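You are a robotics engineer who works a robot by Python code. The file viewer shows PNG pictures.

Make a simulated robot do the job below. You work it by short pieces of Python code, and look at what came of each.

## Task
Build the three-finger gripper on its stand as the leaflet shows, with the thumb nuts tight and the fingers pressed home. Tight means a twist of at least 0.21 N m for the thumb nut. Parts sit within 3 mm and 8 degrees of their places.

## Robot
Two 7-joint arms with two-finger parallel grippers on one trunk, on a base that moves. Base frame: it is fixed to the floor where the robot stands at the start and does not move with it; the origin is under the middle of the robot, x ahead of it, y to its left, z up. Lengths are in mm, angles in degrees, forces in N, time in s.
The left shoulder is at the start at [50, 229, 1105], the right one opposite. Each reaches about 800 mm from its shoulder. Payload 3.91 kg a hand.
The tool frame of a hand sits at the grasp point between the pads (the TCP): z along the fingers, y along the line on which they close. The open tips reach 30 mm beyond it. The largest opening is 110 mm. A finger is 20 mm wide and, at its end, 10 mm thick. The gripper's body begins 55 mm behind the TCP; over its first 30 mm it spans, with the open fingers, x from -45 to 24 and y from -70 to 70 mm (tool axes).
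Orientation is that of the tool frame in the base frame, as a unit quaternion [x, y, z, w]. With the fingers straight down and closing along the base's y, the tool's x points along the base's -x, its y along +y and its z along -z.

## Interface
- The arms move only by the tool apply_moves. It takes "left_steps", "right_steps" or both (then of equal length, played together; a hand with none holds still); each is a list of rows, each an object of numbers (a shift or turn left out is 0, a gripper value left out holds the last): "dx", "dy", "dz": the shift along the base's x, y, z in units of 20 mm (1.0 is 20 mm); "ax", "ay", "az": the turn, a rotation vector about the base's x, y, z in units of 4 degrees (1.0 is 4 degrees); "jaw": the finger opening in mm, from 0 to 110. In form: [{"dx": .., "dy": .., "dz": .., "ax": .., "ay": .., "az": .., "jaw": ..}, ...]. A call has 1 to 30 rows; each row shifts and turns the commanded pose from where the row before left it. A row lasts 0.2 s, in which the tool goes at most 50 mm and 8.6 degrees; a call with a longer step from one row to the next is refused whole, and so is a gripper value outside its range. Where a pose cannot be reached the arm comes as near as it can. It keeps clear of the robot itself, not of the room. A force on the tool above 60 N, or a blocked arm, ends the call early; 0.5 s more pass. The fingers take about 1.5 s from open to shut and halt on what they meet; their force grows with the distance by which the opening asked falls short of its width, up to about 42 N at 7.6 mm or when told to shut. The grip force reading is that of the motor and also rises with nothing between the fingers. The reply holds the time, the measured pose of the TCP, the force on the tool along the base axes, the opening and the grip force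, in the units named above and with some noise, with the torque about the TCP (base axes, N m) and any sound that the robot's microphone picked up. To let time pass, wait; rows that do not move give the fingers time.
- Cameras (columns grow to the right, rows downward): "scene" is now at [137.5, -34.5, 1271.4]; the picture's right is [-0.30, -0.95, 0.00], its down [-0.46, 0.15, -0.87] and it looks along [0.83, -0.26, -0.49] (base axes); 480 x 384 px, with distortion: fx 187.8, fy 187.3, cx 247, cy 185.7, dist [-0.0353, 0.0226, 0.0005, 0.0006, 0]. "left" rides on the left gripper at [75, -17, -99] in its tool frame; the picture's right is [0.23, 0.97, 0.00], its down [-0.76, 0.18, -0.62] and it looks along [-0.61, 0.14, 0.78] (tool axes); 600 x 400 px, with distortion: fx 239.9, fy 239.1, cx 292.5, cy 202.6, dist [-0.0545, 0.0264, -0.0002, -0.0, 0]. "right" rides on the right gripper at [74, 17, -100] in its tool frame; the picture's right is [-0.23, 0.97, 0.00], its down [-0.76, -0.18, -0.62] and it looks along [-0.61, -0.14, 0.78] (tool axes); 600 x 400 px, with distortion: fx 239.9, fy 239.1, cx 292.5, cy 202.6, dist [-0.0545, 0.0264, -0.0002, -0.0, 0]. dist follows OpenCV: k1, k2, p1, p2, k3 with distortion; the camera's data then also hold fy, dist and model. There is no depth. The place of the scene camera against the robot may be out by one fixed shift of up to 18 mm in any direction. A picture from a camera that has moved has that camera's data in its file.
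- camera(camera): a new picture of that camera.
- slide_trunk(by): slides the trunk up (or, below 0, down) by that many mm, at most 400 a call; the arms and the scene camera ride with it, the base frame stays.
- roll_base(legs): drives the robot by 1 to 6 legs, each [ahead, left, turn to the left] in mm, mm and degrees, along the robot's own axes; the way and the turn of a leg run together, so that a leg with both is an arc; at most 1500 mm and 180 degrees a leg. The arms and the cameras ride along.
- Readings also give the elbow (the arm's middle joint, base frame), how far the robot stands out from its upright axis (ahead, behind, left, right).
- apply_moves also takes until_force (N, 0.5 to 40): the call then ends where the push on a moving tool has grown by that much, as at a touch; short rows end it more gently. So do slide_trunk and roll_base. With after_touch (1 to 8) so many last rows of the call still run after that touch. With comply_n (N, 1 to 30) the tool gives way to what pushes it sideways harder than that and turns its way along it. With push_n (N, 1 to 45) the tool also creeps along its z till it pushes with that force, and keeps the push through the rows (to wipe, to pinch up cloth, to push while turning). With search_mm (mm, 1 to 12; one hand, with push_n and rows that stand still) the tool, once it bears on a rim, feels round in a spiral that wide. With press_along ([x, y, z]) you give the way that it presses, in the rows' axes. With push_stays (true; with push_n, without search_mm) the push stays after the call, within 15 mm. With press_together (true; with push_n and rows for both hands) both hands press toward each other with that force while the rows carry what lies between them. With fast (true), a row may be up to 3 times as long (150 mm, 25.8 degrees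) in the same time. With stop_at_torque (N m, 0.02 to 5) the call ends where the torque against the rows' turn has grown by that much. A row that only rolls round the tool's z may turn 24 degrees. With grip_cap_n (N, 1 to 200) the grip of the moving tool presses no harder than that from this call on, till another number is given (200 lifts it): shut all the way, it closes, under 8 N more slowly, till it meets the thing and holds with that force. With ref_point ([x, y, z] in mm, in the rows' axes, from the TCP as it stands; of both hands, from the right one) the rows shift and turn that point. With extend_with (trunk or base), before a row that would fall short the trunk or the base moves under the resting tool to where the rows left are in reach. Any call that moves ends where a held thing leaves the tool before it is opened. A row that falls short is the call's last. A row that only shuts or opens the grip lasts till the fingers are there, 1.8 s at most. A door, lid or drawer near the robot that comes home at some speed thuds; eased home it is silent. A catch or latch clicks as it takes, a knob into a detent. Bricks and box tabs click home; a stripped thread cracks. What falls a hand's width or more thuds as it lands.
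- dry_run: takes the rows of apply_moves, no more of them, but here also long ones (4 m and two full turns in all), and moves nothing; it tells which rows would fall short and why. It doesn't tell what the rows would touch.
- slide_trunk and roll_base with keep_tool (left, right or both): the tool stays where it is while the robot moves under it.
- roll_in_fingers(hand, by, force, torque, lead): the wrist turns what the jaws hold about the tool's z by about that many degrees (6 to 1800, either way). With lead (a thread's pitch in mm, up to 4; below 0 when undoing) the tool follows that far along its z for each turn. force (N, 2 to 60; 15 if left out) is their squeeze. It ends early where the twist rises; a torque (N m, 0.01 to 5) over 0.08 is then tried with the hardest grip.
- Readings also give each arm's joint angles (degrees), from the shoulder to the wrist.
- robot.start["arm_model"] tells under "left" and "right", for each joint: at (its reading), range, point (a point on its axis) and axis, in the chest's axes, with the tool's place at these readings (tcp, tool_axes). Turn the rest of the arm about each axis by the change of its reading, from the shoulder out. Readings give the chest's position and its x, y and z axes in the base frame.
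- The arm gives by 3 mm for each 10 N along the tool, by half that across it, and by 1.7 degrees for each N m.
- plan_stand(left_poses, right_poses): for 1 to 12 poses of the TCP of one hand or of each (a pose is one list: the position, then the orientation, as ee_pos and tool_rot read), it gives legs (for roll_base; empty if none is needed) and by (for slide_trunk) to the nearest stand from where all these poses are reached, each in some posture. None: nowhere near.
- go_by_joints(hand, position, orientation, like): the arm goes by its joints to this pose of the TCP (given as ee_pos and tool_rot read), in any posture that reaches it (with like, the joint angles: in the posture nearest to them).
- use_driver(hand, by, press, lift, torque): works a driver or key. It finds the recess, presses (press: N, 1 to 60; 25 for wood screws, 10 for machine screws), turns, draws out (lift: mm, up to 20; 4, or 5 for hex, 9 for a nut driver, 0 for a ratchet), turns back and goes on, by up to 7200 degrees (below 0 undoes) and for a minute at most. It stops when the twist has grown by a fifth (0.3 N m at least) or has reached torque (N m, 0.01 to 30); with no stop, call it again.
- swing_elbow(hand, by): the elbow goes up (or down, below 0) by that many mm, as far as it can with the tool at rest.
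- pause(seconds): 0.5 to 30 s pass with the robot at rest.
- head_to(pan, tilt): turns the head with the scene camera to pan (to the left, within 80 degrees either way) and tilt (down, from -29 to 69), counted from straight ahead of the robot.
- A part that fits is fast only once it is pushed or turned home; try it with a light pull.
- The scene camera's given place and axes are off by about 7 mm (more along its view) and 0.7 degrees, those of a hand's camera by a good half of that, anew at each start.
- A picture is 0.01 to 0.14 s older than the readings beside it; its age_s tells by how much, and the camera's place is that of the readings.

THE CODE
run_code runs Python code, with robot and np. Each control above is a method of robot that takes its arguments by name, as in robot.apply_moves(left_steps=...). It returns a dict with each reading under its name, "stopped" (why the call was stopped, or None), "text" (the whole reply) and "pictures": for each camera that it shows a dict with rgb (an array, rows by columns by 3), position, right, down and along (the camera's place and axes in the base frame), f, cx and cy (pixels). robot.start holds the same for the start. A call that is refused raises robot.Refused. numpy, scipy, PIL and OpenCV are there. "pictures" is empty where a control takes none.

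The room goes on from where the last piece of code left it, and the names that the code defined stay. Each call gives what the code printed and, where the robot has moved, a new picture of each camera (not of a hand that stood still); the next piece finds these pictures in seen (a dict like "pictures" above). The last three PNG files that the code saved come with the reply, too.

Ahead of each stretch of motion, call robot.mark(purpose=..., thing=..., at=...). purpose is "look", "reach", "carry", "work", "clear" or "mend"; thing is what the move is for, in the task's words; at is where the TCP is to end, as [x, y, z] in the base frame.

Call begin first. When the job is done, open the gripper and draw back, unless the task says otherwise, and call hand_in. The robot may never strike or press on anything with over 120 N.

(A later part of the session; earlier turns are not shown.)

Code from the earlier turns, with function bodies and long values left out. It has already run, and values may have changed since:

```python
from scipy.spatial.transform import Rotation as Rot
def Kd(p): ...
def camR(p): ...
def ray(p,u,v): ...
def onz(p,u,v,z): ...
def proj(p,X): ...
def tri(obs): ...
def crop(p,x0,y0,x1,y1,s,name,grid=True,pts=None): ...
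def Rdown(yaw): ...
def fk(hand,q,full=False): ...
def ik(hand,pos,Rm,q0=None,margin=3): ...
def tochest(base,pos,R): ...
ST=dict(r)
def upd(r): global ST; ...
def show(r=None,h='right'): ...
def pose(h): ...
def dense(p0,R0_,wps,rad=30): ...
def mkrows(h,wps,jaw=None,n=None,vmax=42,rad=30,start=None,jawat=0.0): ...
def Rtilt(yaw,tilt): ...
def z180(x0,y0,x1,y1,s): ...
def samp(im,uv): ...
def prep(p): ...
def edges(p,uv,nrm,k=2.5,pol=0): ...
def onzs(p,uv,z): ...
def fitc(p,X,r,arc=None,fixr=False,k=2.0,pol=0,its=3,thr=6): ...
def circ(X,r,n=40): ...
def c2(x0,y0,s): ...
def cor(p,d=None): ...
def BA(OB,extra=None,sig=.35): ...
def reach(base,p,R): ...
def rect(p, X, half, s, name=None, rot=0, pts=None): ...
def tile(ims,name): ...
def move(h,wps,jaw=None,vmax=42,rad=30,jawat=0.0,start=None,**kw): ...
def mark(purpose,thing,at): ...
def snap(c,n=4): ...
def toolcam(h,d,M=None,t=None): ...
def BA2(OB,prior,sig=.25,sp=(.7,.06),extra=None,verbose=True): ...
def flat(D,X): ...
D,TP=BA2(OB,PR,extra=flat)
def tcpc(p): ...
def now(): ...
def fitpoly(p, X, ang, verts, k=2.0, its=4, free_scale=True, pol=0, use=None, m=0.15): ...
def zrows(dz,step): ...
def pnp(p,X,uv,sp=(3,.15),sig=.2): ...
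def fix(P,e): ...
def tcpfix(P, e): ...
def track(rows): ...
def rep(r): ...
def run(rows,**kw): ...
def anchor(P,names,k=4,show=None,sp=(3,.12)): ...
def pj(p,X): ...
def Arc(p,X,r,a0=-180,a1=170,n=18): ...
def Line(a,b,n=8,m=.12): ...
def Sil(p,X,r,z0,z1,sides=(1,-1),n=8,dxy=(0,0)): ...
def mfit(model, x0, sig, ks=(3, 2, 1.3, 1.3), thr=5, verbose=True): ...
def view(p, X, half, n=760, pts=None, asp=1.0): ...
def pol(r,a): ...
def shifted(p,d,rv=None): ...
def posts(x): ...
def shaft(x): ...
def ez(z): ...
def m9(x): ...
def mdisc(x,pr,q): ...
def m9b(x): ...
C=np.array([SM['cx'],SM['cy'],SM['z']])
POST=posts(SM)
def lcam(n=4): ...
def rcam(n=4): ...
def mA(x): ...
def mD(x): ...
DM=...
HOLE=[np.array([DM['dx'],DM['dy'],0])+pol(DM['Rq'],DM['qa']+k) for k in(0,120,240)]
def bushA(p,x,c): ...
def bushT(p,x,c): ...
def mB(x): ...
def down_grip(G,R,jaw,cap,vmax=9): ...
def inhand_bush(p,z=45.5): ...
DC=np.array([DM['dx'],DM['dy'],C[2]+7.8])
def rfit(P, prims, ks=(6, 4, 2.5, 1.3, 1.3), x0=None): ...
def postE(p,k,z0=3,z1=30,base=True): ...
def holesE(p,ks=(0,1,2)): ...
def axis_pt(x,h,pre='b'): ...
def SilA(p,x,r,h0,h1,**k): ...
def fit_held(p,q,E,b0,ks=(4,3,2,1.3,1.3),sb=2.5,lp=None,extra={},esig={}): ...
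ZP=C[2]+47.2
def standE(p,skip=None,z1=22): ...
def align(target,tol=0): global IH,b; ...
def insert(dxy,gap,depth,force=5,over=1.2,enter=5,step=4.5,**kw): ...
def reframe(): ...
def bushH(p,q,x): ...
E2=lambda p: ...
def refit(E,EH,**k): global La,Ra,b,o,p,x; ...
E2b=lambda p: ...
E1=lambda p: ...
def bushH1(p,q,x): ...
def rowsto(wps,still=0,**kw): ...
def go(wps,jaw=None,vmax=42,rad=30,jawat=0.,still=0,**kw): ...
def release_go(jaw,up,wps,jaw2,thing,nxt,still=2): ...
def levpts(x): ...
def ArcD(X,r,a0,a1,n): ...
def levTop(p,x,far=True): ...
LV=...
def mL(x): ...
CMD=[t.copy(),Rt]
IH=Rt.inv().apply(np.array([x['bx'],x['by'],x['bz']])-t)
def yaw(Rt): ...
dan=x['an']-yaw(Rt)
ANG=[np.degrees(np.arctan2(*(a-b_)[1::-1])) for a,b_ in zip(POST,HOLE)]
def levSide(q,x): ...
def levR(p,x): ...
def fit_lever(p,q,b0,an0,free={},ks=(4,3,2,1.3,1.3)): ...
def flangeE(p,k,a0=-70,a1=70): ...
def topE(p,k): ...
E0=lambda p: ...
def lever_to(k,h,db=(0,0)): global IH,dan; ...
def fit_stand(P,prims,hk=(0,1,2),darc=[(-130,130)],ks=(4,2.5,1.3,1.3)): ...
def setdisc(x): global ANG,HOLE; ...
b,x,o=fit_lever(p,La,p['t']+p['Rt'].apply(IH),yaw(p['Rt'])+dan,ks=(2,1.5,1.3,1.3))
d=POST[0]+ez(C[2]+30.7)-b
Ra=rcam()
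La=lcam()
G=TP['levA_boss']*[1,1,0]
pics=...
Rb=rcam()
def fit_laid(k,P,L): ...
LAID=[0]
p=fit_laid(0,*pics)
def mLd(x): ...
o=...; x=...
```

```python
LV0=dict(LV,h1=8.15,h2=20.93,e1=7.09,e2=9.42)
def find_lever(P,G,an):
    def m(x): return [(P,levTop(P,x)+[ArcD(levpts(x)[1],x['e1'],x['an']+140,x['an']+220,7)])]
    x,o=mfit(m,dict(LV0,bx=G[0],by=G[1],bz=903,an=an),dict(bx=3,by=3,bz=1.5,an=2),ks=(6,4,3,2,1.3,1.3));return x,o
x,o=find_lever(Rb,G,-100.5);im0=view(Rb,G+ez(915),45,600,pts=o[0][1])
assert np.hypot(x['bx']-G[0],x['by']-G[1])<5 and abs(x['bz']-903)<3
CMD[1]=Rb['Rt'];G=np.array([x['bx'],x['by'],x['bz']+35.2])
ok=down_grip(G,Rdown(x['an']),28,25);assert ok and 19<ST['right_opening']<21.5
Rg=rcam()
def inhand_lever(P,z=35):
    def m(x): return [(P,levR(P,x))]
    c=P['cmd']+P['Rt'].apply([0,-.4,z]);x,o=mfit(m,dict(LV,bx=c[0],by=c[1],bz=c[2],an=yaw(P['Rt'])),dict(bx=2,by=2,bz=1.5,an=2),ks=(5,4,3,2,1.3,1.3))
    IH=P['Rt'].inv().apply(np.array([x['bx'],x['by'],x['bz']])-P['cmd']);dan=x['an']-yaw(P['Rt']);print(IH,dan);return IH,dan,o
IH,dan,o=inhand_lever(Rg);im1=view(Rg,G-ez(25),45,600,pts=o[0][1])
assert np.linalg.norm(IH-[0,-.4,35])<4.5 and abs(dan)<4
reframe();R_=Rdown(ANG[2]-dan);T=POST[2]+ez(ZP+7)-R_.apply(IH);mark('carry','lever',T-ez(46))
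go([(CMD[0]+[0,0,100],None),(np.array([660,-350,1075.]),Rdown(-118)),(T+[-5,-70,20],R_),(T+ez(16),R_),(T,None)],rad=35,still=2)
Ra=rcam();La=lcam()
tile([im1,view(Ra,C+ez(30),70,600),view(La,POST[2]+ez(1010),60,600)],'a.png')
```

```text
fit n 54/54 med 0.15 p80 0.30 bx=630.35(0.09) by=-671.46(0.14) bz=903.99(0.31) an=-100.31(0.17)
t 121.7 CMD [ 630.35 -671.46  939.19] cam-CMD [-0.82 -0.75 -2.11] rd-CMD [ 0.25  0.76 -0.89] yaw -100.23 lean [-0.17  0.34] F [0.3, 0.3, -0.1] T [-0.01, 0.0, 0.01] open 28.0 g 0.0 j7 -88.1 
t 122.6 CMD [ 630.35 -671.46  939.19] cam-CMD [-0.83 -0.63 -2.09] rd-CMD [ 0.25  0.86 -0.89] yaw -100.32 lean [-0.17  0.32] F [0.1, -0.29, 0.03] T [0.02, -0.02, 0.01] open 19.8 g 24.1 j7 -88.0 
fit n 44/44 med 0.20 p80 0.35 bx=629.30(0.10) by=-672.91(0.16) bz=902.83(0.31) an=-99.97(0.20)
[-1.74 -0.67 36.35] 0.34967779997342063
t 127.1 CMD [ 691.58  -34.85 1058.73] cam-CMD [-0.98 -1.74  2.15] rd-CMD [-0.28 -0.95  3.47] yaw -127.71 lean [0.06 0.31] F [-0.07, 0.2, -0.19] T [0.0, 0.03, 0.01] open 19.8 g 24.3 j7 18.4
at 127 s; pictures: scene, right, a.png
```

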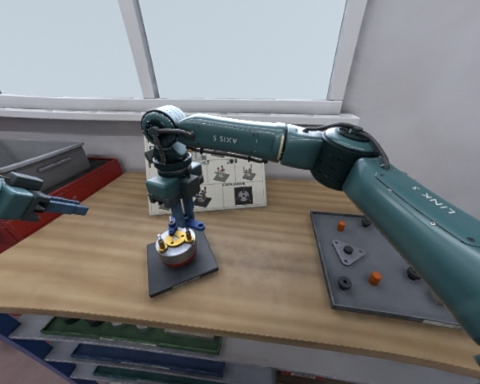

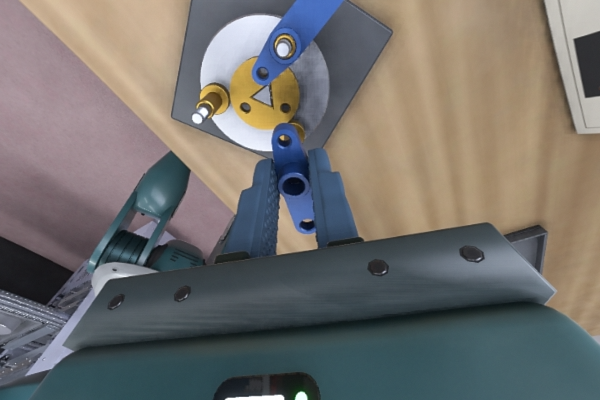

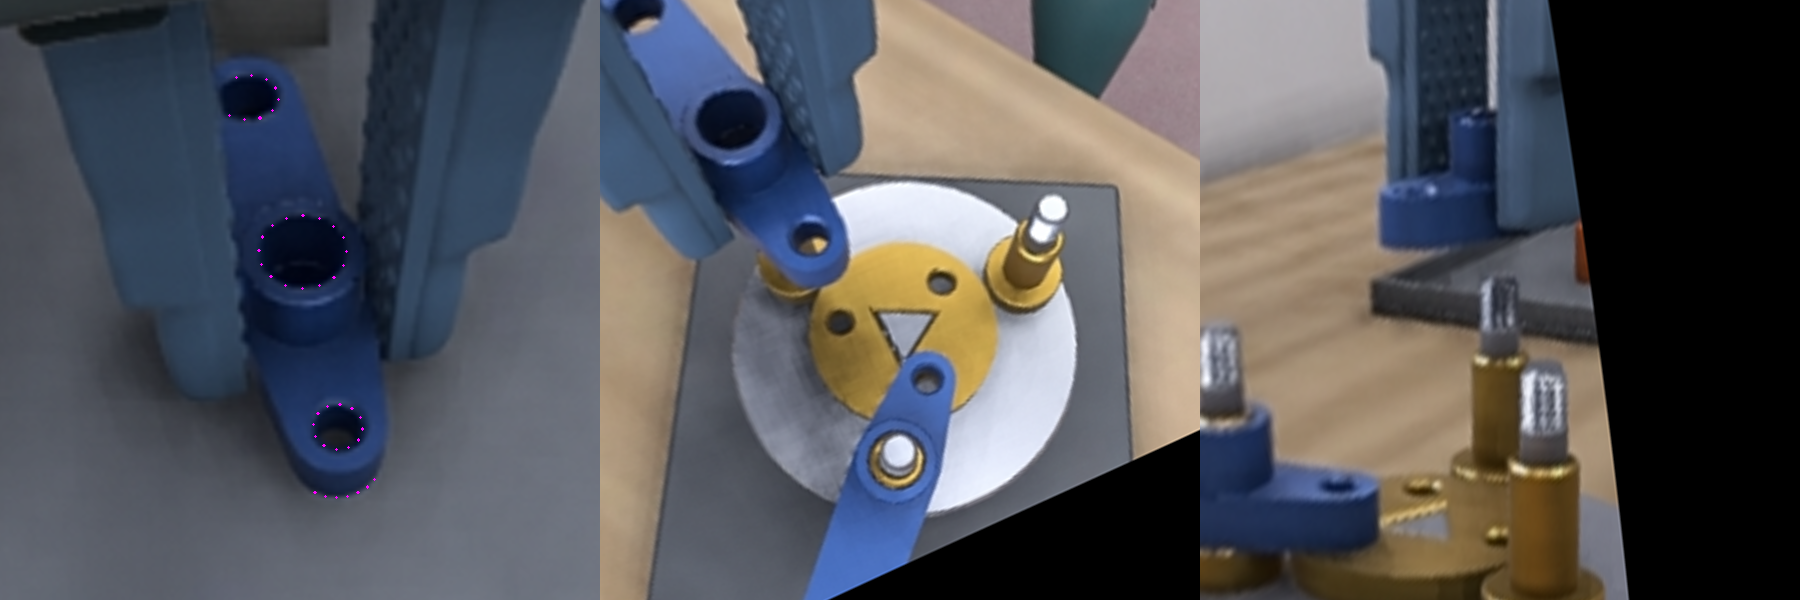

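```python
def leftside(q,X,r,z0,z1,n=4,which=1):
    A,T=Sil(q,X,r,z0,z1,n=n);rt=np.cross(np.array(X)-q['position'],[0,0,1.]);k=((A-X)@rt*which<0);return A[k],T[k]
def levSide(q,x):
    c,s,l=levpts(x)
    return [leftside(q,s,x['e1'],s[2]+2,s[2]+7.5),Arc(q,s,x['e1'],-10,60,6),leftside(q,c,8.9,c[2]+13,c[2]+20)]
SE=lambda p:[Arc(p,C,47,-125,-55,10),Arc(p,C,47,10,45,6),Arc(p,C,47,85,150,10)]+topE(p,0)+topE(p,1)
p=fit_stand(Ra,SE,hk=(1,2),darc=[(-130,-10),(60,150)])
b,x,o=fit_lever(p,La,p['t']+p['Rt'].apply(IH),yaw(p['Rt'])+dan,ks=(3,2,1.3,1.3))
print(b-POST[2]-ez(ZP),x['an']-ANG[2])
tile([view(p,C+ez(30),70,900,pts=np.r_[p['pts'],o[0][1]]),view(La,POST[2]+ez(1020),35,600,pts=o[1][1])],'a.png')
```

```text
fit n 86/91 med 0.10 p80 0.30 rx=0.40(0.34) ry=-1.78(0.30) rz=1.42(0.21) ra=0.11(0.11) rb=0.11(0.12) rc=0.05(0.09) dx=700.84(0.10) dy=-1.66(0.10) qa=38.38(0.34) rq=3.97(0.07)
fit n 57/58 med 0.23 p80 0.66 bx=690.86(0.09) by=-36.90(0.08) bz=1024.93(0.15) an=-128.00(0.21) pt=-0.57(0.25)
in tool [-1.05 -0.39 35.22] dan -0.39175908389891845 tcp-CMD [ 0.27 -1.65  1.43]
[ 0.87 -1.08  9.55] -0.7865029192031301
at 127 s; pictures: a.png
```

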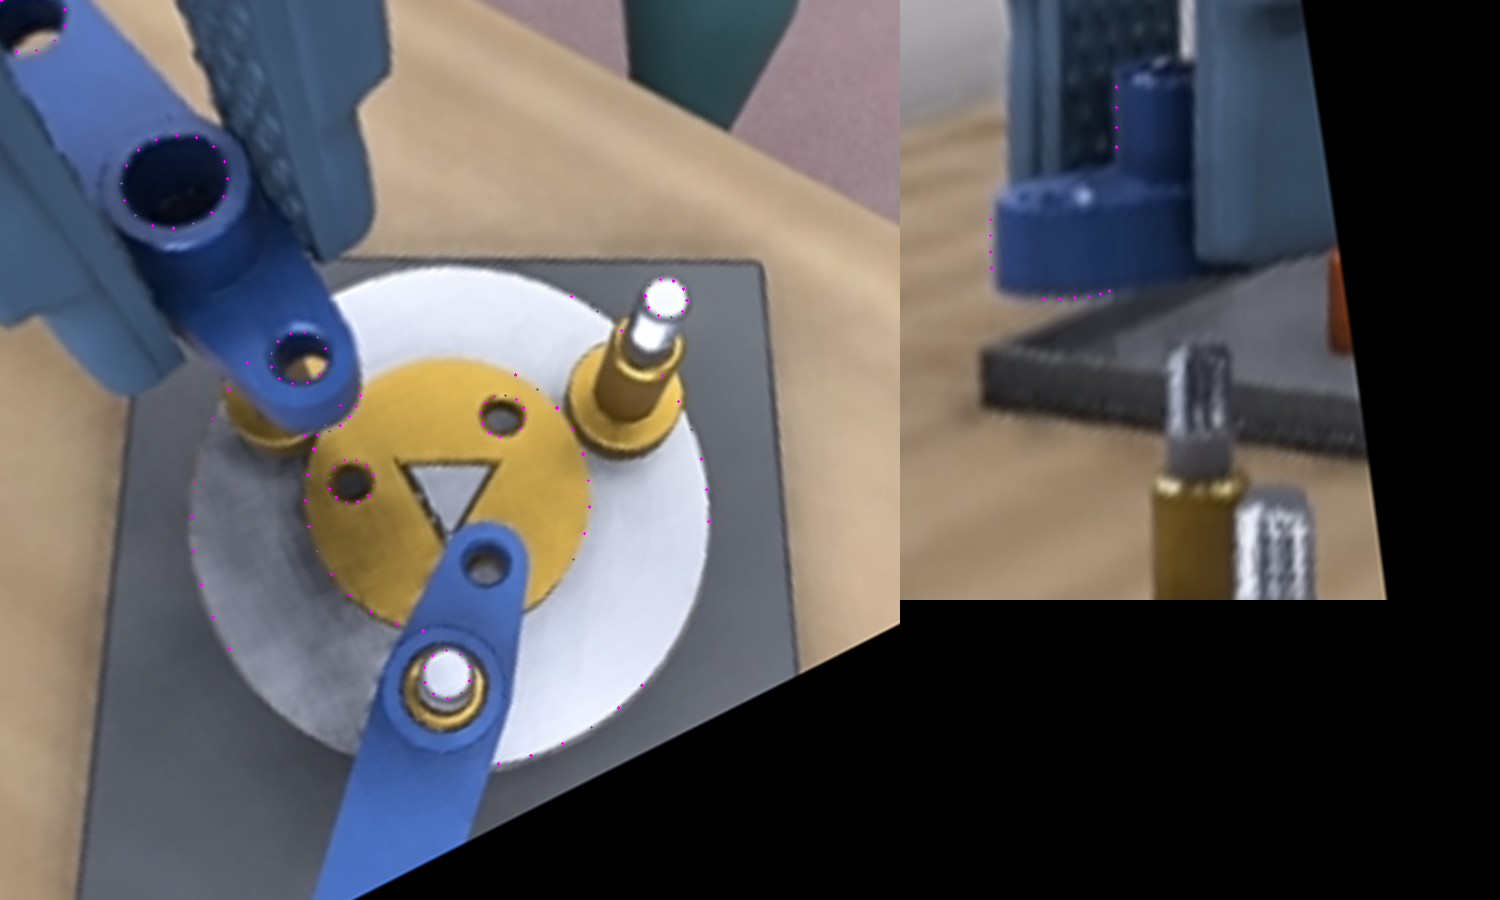

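```python
LV.update(e1=6.7)
T,R_=lever_to(2,33.5,(.2,0))
go([(T+ez(19),R_),(T,None)],vmax=6,until_force=4)
Ra=rcam();La=lcam();p=fit_stand(Ra,SE,hk=(1,),darc=[(-110,-10),(60,150)])
b,x,o=fit_lever(p,La,p['t']+p['Rt'].apply(IH),yaw(p['Rt'])+dan,ks=(2,1.5,1.3,1.3))
d=POST[2]+ez(C[2]+30.7)-b;print(-d,x['an']-ANG[2])
tile([view(p,C+ez(25),70,900,pts=np.r_[p['pts'],o[0][1]]),view(La,POST[2]+ez(1000),35,600,pts=o[1][1])],'a.png')
```

```text
t 128.9 CMD [ 691.14  -35.22 1036.9 ] cam-CMD [-2.02 -0.17 -1.04] rd-CMD [-1.54  2.12  0.6 ] yaw -127.11 lean [-0.1  -0.19] F [0.3, 0.1, 0.3] T [-0.01, 0.01, 0.02] open 19.8 g 24.1 j7 18.4 
fit n 71/77 med 0.11 p80 0.30 rx=0.21(0.27) ry=0.37(0.19) rz=-0.60(0.20) ra=0.01(0.07) rb=0.12(0.11) rc=-0.06(0.09) dx=700.77(0.11) dy=-1.69(0.10) qa=38.07(0.45) rq=4.09(0.07)
fit n 56/58 med 0.24 p80 0.51 bx=690.01(0.08) by=-35.28(0.08) bz=1001.20(0.15) an=-127.43(0.22) pt=-0.24(0.30)
in tool [-0.92 -0.5  35.22] dan -0.3449471336345482 tcp-CMD [-0.06  0.44 -0.49]
[0.02 0.54 2.32] -0.21400301577847358
at 129 s; pictures: scene, right, a.png
```

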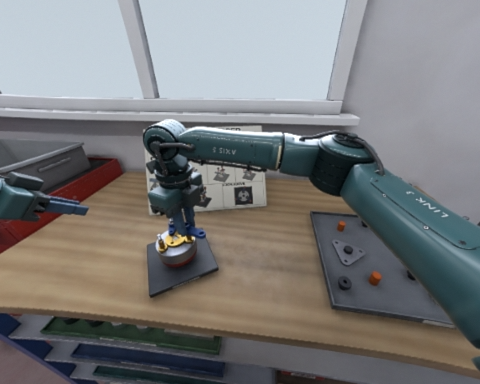

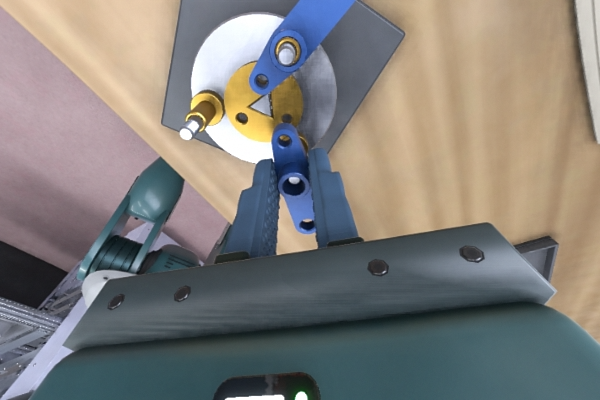

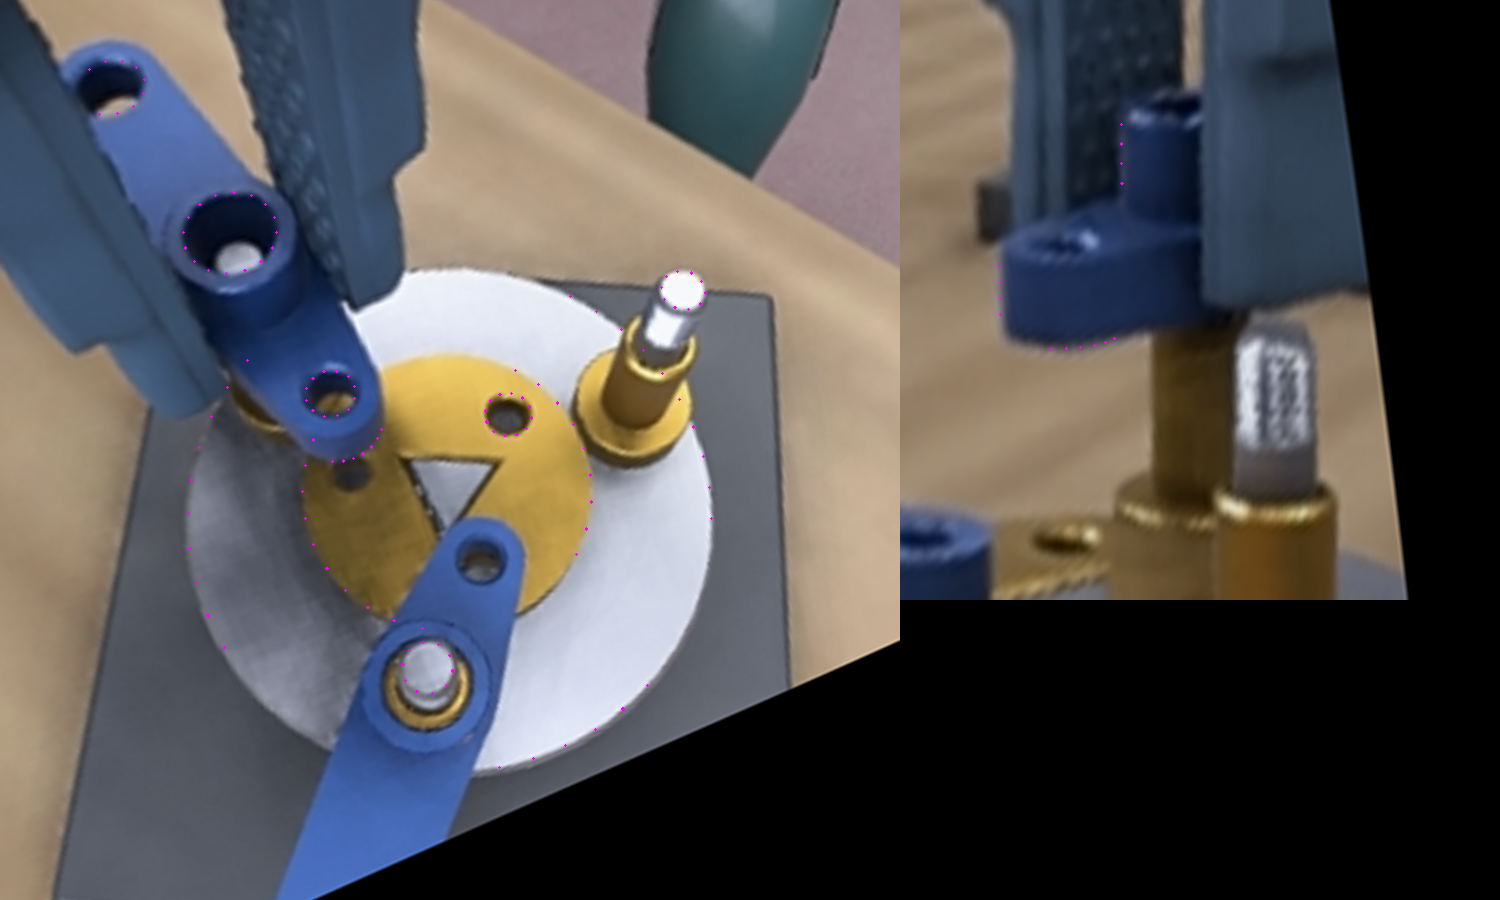

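```python
lever_to(2,8)
zr=ST['right_ee_pos'][2];r=insert(d[:2]+[.2,0],-d[2],22.7,force=6,enter=5,over=.8);Ra=rcam();La=lcam()
im=[view(Ra,POST[2]+ez(985),50,600)]
assert zr-r['right_ee_pos'][2]>-d[2]+22.7-3
CMD[0][2]+=1
G=TP['levC_boss']*[1,1,0]
pics=release_go(29,58,[(CMD[0]+[-25,-130,58],Rdown(-132)),(G+[0,20,1035],Rdown(-150.2)),(G+ez(1000),None),(G+ez(966),None)],32,'lever','lever')
Rb=rcam();x,o=find_lever(Rb,G,-150.2)
tile(im+[view(pics[0],C+ez(15),70,600),view(Rb,G+ez(915),50,600,pts=o[0][1])],'a.png')
```

```text
t 130.7 CMD [ 691.26  -35.32 1010.6 ] cam-CMD [-0.04  0.22 23.52] rd-CMD [ 0.34  1.02 24.5 ] yaw -127.17 lean [-0.07 -0.05] F [0.2, 0.7, -0.2] T [0.02, 0.01, 0.01] open 19.8 g 24.5 j7 18.0 ["stopped in row 6 (right hand): the force on the tool changed by as much as was asked; the commanded pose now lies on the row's line, as far along as the tool got"]
went down (reading) 2.4 of 25.0
Traceback (most recent call last):
  File "code75", line 5, in <module>
    assert zr-r['right_ee_pos'][2]>-d[2]+22.7-3
           ^^^^^^^^^^^^^^^^^^^^^^^^^^^^^^^^^^^^
AssertionError
at 131 s; pictures: scene
```

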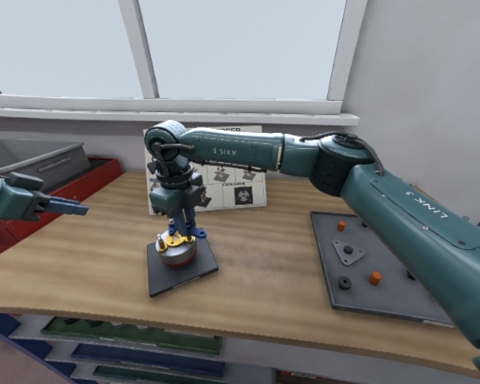

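```python
CMD[0][2]=now()[0][2]-.3
Ra=rcam();La=lcam();p=fit_stand(Ra,SE,hk=(1,),darc=[(-100,-10),(60,150)])
b,x,o=fit_lever(p,La,p['t']+p['Rt'].apply(IH),yaw(p['Rt'])+dan,ks=(2,1.5,1.3,1.3))
d=POST[2]+ez(C[2]+30.7)-b;print(-d,x['an']-ANG[2])
# the bush, from the earlier unobstructed pictures
pp=fit_laid(0,*pics)
def mb(x):
    c=np.array([x['bx'],x['by'],C[2]]);return [(pp,[Sil(pp,c,5.85,C[2]+14,C[2]+28),Arc(pp,c+ez(8.3),10.25,-180,170,18)]),(pics[1],[leftside(pics[1],c,5.85,C[2]+12,C[2]+28,8)])]
xb,ob=mfit(mb,dict(bx=POST[2][0],by=POST[2][1]),dict(bx=.5,by=.5),ks=(1.5,1.3));print(np.array([xb['bx'],xb['by']])-POST[2][:2])
tile([view(p,POST[2]+ez(1010),35,750,pts=np.r_[o[0][1],circ(POST[2]+ez(ZP),3.05)]),view(La,POST[2]+ez(1000),30,750,pts=o[1][1])],'a.png')
```

```text
fit n 68/76 med 0.12 p80 0.32 rx=1.72(0.22) ry=-0.45(0.20) rz=0.29(0.19) ra=-0.03(0.08) rb=0.06(0.09) rc=0.04(0.09) dx=700.77(0.11) dy=-1.66(0.10) qa=38.33(0.48) rq=4.06(0.08)
fit n 56/58 med 0.18 p80 0.64 bx=691.84(0.07) by=-36.34(0.08) bz=999.14(0.14) an=-127.43(0.20) pt=0.13(0.27)
in tool [-0.93 -0.53 35.05] dan -0.32936981958508227 tcp-CMD [ 1.66 -0.53  0.37]
[ 1.84 -0.51  0.26] -0.2168784232232639
fit n 103/110 med 0.20 p80 0.50 rx=0.27(0.24) ry=0.06(0.27) rz=-0.69(0.19) ra=-0.05(0.09) rb=-0.01(0.08) rc=-0.04(0.08) dx=700.08(0.11) dy=-1.55(0.11) qa=40.13(0.40) rq=3.76(0.08)
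fit n 38/42 med 0.31 p80 0.59 bx=689.80(0.07) by=-35.71(0.17)
[-0.19  0.11]
at 131 s; pictures: a.png
```

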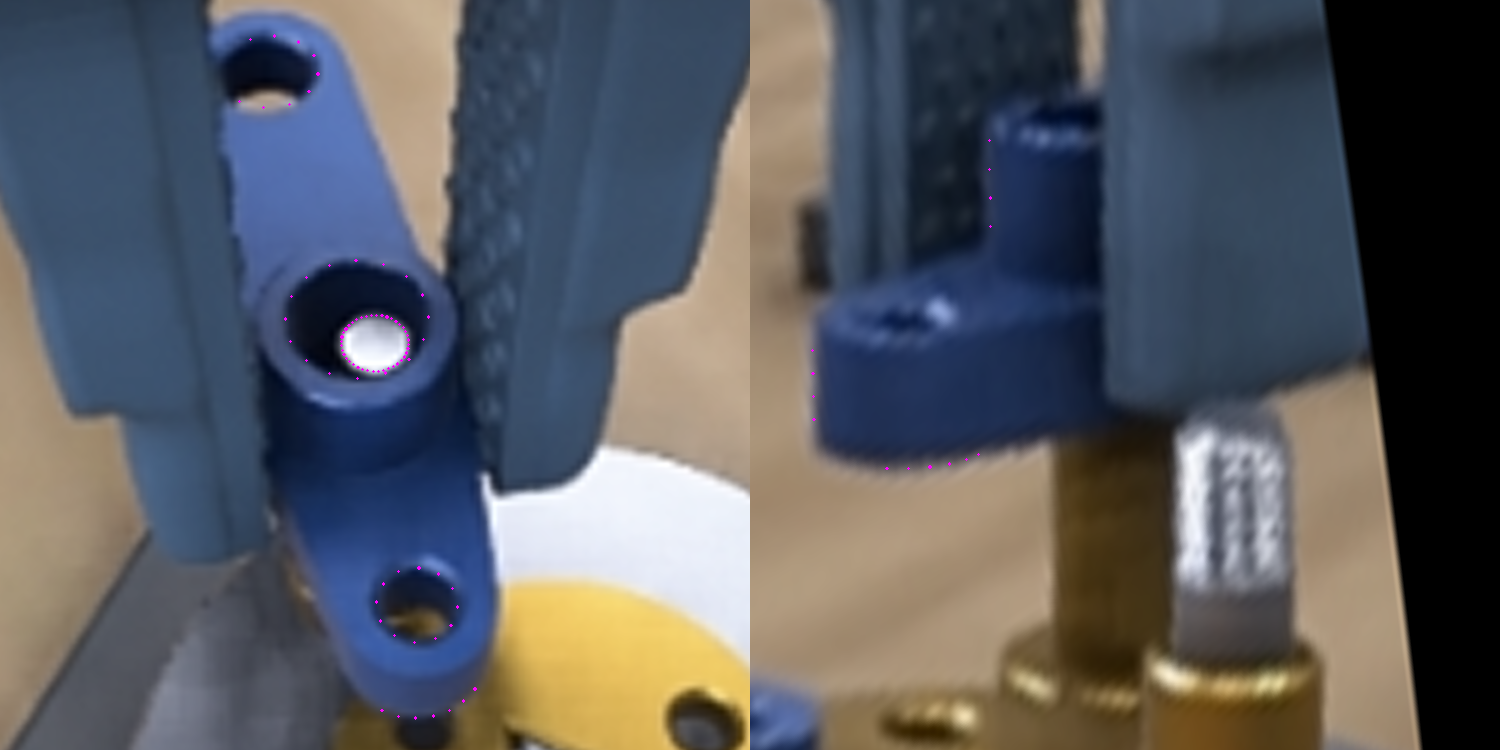

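```python
lever_to(2,8);mark('mend','lever (caught on the bush)',CMD[0]-ez(23))
run([dict(dx=-1.0/20,dy=.3/20)]*2,until_force=4)
Ra=rcam();La=lcam();p=fit_stand(Ra,SE,hk=(1,),darc=[(-100,-10),(60,150)])
b,x,o=fit_lever(p,La,p['t']+p['Rt'].apply(IH),yaw(p['Rt'])+dan,ks=(2,1.5,1.3,1.3))
d=POST[2]+[-.19,.11,C[2]+30.7]-b;print(-d,x['an']-ANG[2])
if np.hypot(*d[:2])<.8:
    lever_to(2,8);zr=ST['right_ee_pos'][2]
    rows=[dict(dx=d[0]/40,dy=d[1]/40,dz=-.5/20)]+zrows(-4.8,1.2)+zrows(-15,3.75)+zrows(-3.3,1.1)
    r=run(rows,until_force=11);print(zr-r['right_ee_pos'][2]);Ra=rcam();La=lcam()
tile([view(Ra,POST[2]+ez(990),40,700),view(La,POST[2]+ez(990),35,700)],'a.png')
```

```text
t 131.4 CMD [ 690.92  -35.25 1034.19] cam-CMD [-0.82  1.5   0.61] rd-CMD [-1.92  2.35  0.11] yaw -127.06 lean [-0.08 -0.14] F [-0.5, -0.8, -1.1] T [0.0, 0.0, 0.01] open 19.8 g 24.4 j7 18.4 
fit n 70/76 med 0.13 p80 0.26 rx=0.29(0.22) ry=0.80(0.20) rz=-0.62(0.18) ra=0.01(0.08) rb=0.05(0.09) rc=-0.05(0.09) dx=700.73(0.11) dy=-1.73(0.12) qa=38.02(0.49) rq=4.06(0.07)
fit n 56/58 med 0.23 p80 0.46 bx=690.12(0.08) by=-34.75(0.09) bz=998.57(0.14) an=-126.75(0.24) pt=-0.16(0.18)
in tool [-0.76 -0.52 35.04] dan 0.37123597852188084 tcp-CMD [ 0.17  0.86 -0.58]
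[ 0.32  0.96 -0.31] 0.4687265566679457
at 131 s; pictures: scene, a.png
```

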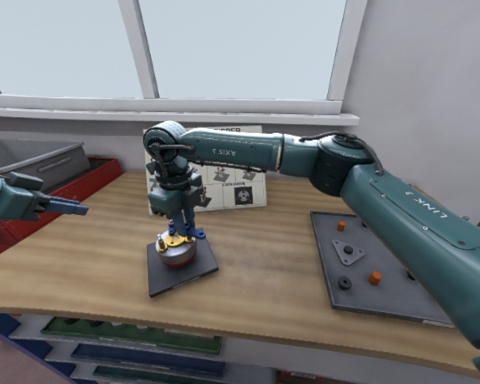

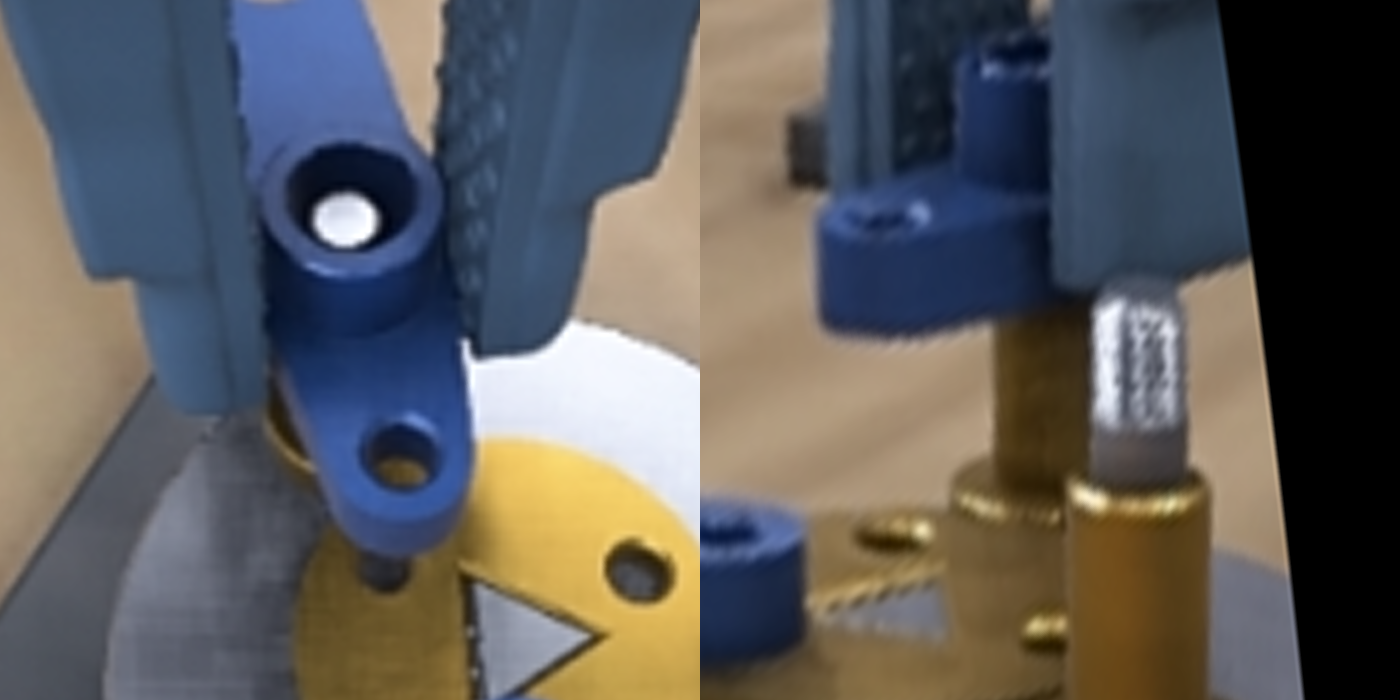

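```python
lever_to(2,8);zr=ST['right_ee_pos'][2];mark('carry','lever',CMD[0]-ez(22))
rows=[dict(dx=-.3/20,dy=-.45/20,dz=-.8/20)]+zrows(-4.4,1.1)+zrows(-14,3.5)+zrows(-3.9,1.3)
r=run(rows,until_force=11,comply_n=2);print(zr-r['right_ee_pos'][2]);Ra=rcam();La=lcam()
tile([view(Ra,POST[2]+ez(990),40,700),view(La,POST[2]+ez(990),35,700)],'a.png')
```

```text
t 134.1 CMD [ 690.79  -34.84 1010.51] cam-CMD [-1.81  0.18  0.96] rd-CMD [-2.29  0.44  2.69] yaw -127.22 lean [-0.02 -0.06] F [0.7, -0.6, 1.8] T [0.05, -0.02, 0.01] open 19.8 g 24.3 j7 18.8 
21.09999999999991
at 134 s; pictures: scene, right, a.png
```

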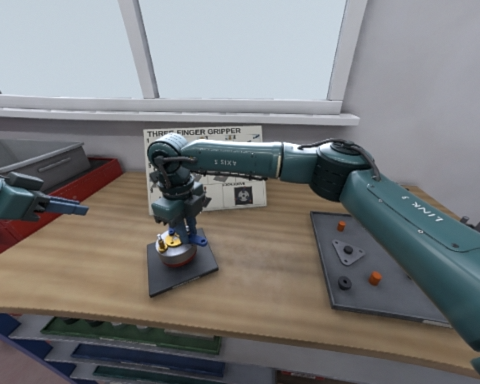

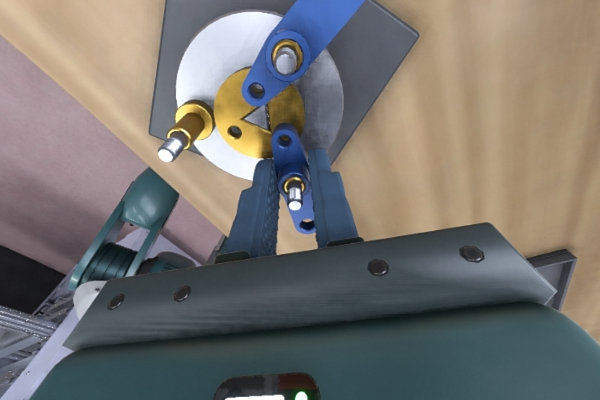

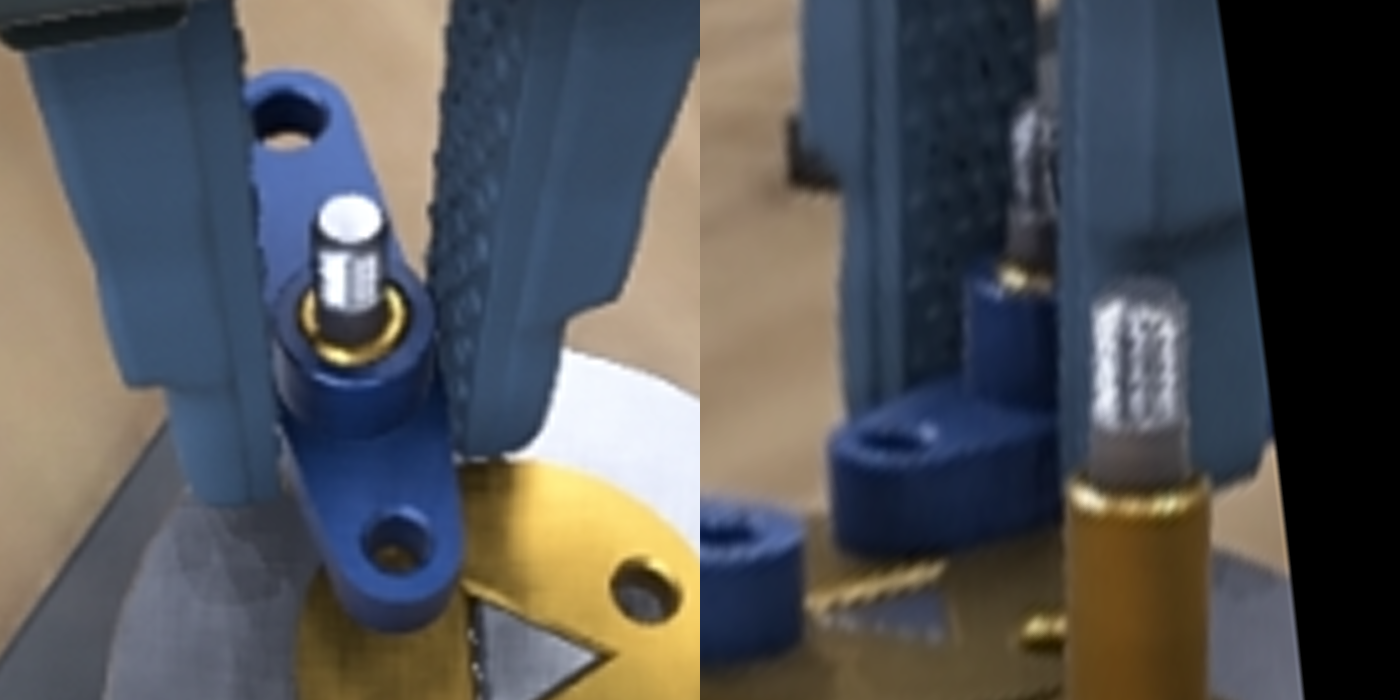

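```python
CMD[0][2]+=.5
G=TP['levC_boss']*[1,1,0]
pics=release_go(29,58,[(CMD[0]+[-25,-130,58],Rdown(-132)),(G+[0,20,1035],Rdown(-150.2)),(G+ez(1000),None),(G+ez(966),None)],32,'lever','lever')
Rb=rcam();x,o=find_lever(Rb,G,-150.2)
tile([view(pics[0],C+ez(15),70,600),view(pics[1],C+ez(15),70,600),view(Rb,G+ez(915),50,600,pts=o[0][1])],'a.png')
```

```text
t 135.7 CMD [ 690.79  -34.84 1069.01] cam-CMD [-2.76 -0.24 -0.72] rd-CMD [-2.69  1.24  0.49] yaw -127.08 lean [ 0.01 -0.11] F [0.3, 1.0, -1.0] T [0.03, 0.0, 0.05] open 28.6 g 0.0 j7 18.1 
t 140.6 CMD [ 464.58 -727.8   966.  ] cam-CMD [1.41 1.05 3.66] rd-CMD [2.62 0.2  4.1 ] yaw -149.90 lean [ 0.31 -0.37] F [-0.11, -0.25, 0.15] T [-0.01, 0.0, 0.03] open 31.9 g 0.1 j7 -49.6 
fit n 54/54 med 0.11 p80 0.29 bx=463.02(0.14) by=-726.11(0.08) bz=900.31(0.27) an=-151.04(0.21)
at 141 s; pictures: scene, right, a.png
```

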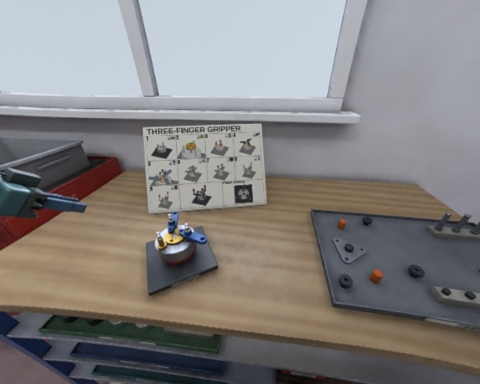

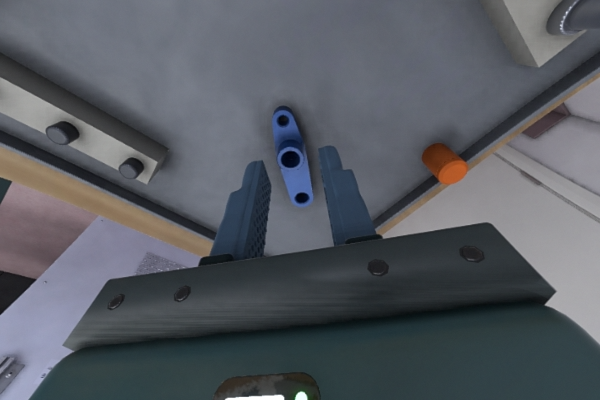

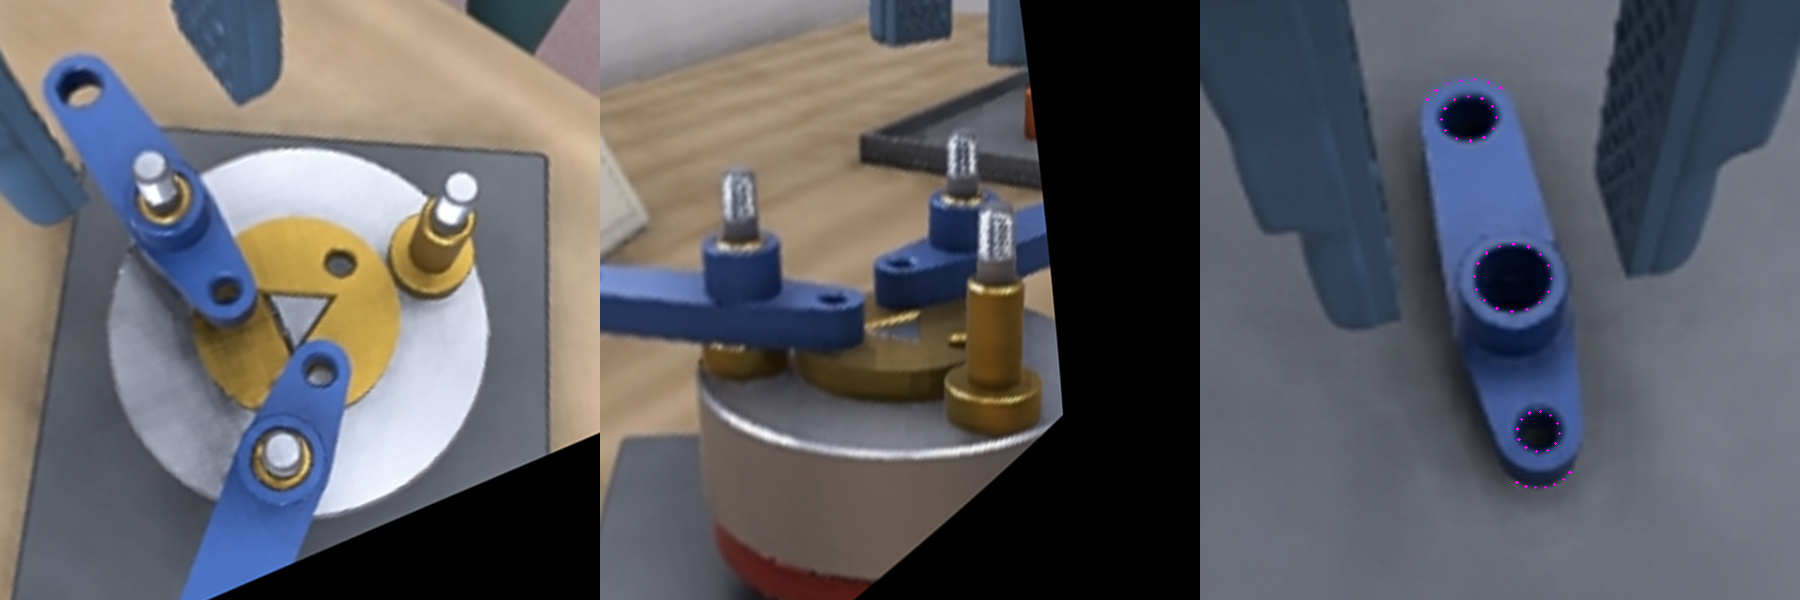

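```python
CMD[1]=Rb['Rt'];G=np.array([x['bx'],x['by'],x['bz']+35.5])
ok=down_grip(G,Rdown(x['an']),28,25);assert ok and 19<ST['right_opening']<21.5
Rg=rcam();IH,dan,o=inhand_lever(Rg);im1=view(Rg,G-ez(25),45,600,pts=o[0][1])
assert np.linalg.norm(IH-[0,-.4,35])<4.5 and abs(dan)<4
reframe();R_=Rdown(ANG[1]-dan);T=POST[1]+ez(ZP+7)-R_.apply(IH);mark('carry','lever',T-ez(46))
rows=rowsto([(CMD[0]+[0,0,100],None),(np.array([580,-380,1080.]),Rdown(-200)),(T+[-15,-70,22],R_),(T+ez(18),R_),(T,None)],rad=35,still=2)
d=robot.dry_run(right_steps=rows)['text'];print(len(rows),d);assert 'every row' in d
run(rows)
Ra=rcam();La=lcam()
tile([im1,view(Ra,C+ez(30),70,600),view(La,POST[1]+ez(1010),60,600)],'a.png')
```

```text
t 142.3 CMD [ 463.02 -726.11  935.81] cam-CMD [1.44 0.16 1.12] rd-CMD [1.78 1.71 3.39] yaw -150.87 lean [0.33 0.13] F [0.0, 0.5, 0.5] T [-0.01, -0.03, 0.0] open 27.9 g 0.0 j7 -48.5 
t 143.3 CMD [ 463.02 -726.11  935.81] cam-CMD [1.53 0.29 1.15] rd-CMD [1.88 1.71 3.39] yaw -150.85 lean [0.32 0.1 ] F [0.0, -0.41, 0.22] T [0.0, 0.03, 0.0] open 20.0 g 24.4 j7 -48.5 
fit n 43/44 med 0.20 p80 0.44 bx=462.62(0.17) by=-725.65(0.08) bz=900.50(0.32) an=-149.78(0.28)
[-0.27 -0.63 35.31] 1.124336241296362
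26 every row is in reach
t 148.6 CMD [ 675.22   24.37 1057.69] cam-CMD [-1.35  3.64  0.26] rd-CMD [-1.82  2.43 -0.29] yaw 113.23 lean [ 0.02 -0.11] F [-0.24, -0.06, -0.59] T [0.02, 0.01, -0.01] open 19.9 g 24.5 j7 140.3
at 149 s; pictures: scene, right, a.png
```

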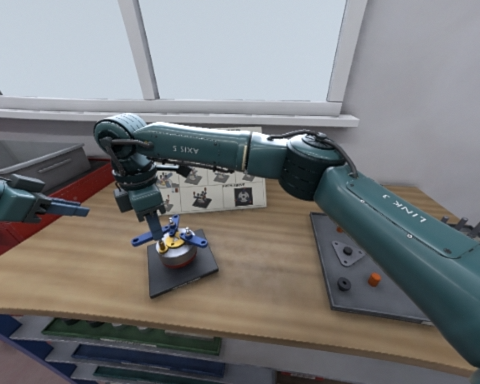

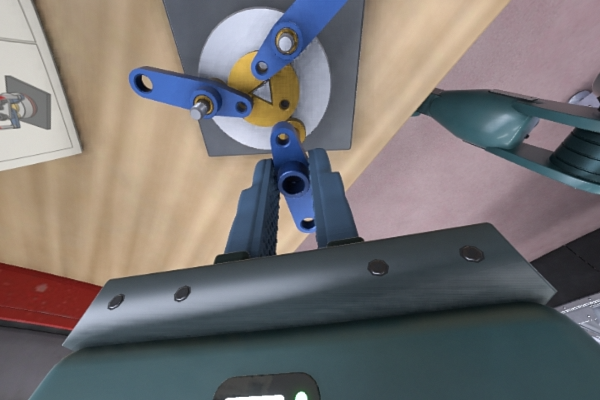

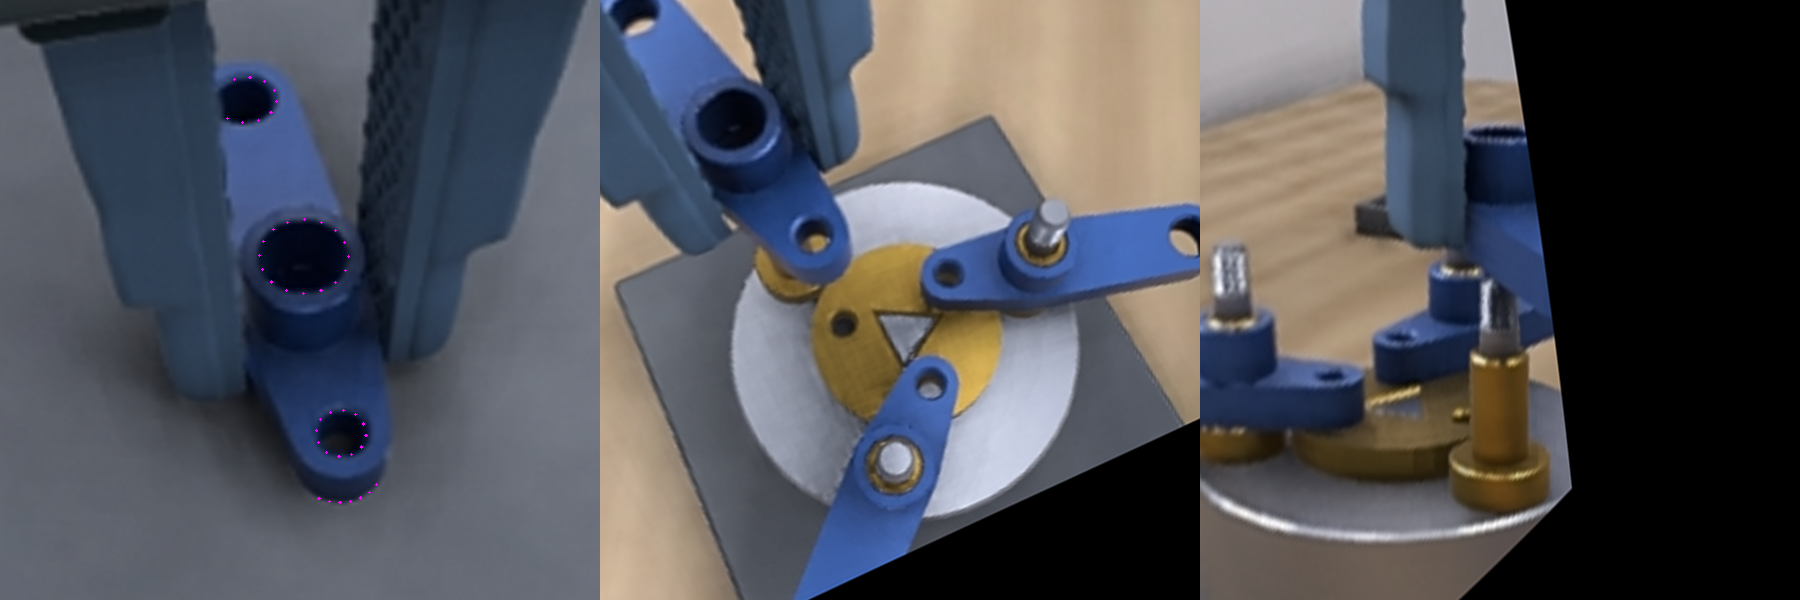

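```python
SE=lambda p:[Arc(p,C,47,-125,-55,10),Arc(p,C,47,10,75,10),Arc(p,C,47,135,165,5)]+topE(p,0)+topE(p,2)
p=fit_stand(Ra,SE,hk=(1,),darc=[(-130,-30),(30,70)])
b,x,o=fit_lever(p,None,p['t']+p['Rt'].apply(IH),yaw(p['Rt'])+dan,ks=(3,2,1.3,1.3))
print(b-POST[1]-ez(ZP),x['an']-ANG[1]);im=[view(p,C+ez(30),70,750,pts=np.r_[p['pts'],o[0][1]])]
assert np.hypot(*(b-POST[1])[:2])<4 and abs(p['Rt'].inv().apply(b-p['t'])[2]-35.2)<1.2
T,R_=lever_to(1,34)
go([(T+ez(18),R_),(T,None)],vmax=5,until_force=4)
Ra=rcam();La=lcam();p=fit_stand(Ra,SE,hk=(),darc=[(-110,-30),(30,70)])
b,x,o=fit_lever(p,None,p['t']+p['Rt'].apply(IH),yaw(p['Rt'])+dan,ks=(2,1.5,1.3,1.3))
d=POST[1]+ez(C[2]+30.7)-b;print(-d,x['an']-ANG[1])
tile(im+[view(p,C+ez(25),70,750,pts=np.r_[p['pts'],o[0][1],circ(POST[1]+ez(ZP),3.05)])],'a.png')
```

```text
fit n 71/71 med 0.14 p80 0.44 rx=-0.83(0.21) ry=1.85(0.21) rz=-0.31(0.21) ra=0.01(0.07) rb=-0.00(0.07) rc=-0.00(0.09) dx=700.53(0.13) dy=-2.60(0.13) qa=36.37(0.65) rq=3.66(0.10)
fit n 42/44 med 0.20 p80 0.36 bx=674.89(0.07) by=26.57(0.26) bz=1021.87(0.46) an=114.08(0.23) pt=-0.02(0.37)
in tool [-0.15 -0.58 35.52] dan 0.8603849060724542 tcp-CMD [-0.82  1.87 -0.3 ]
[-0.8   1.7   6.49] -0.2466567426361479
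t 150.5 CMD [ 675.21   24.5  1037.7 ] cam-CMD [-1.25  0.23  0.74] rd-CMD [-0.41  0.    1.2 ] yaw 113.24 lean [ 0.02 -0.05] F [0.1, 1.4, 0.3] T [-0.01, -0.06, 0.0] open 19.9 g 24.6 j7 140.8 
fit n 56/57 med 0.14 p80 0.30 rx=-0.94(0.20) ry=-2.14(0.20) rz=0.42(0.18) ra=0.01(0.07) rb=0.01(0.07) rc=-0.00(0.09) dx=700.48(0.14) dy=-2.77(0.12) qa=38.40(2.00) rq=3.80(0.30)
fit n 42/44 med 0.20 p80 0.38 bx=674.81(0.08) by=22.45(0.30) bz=1003.02(0.52) an=114.62(0.29) pt=-0.22(0.37)
in tool [ 0.15 -0.53 35.11] dan 1.3183399609420263 tcp-CMD [-0.95 -2.11  0.44]
[-0.87 -2.41  4.14] 0.2898042243872112
at 150 s; pictures: scene, right, a.png
```

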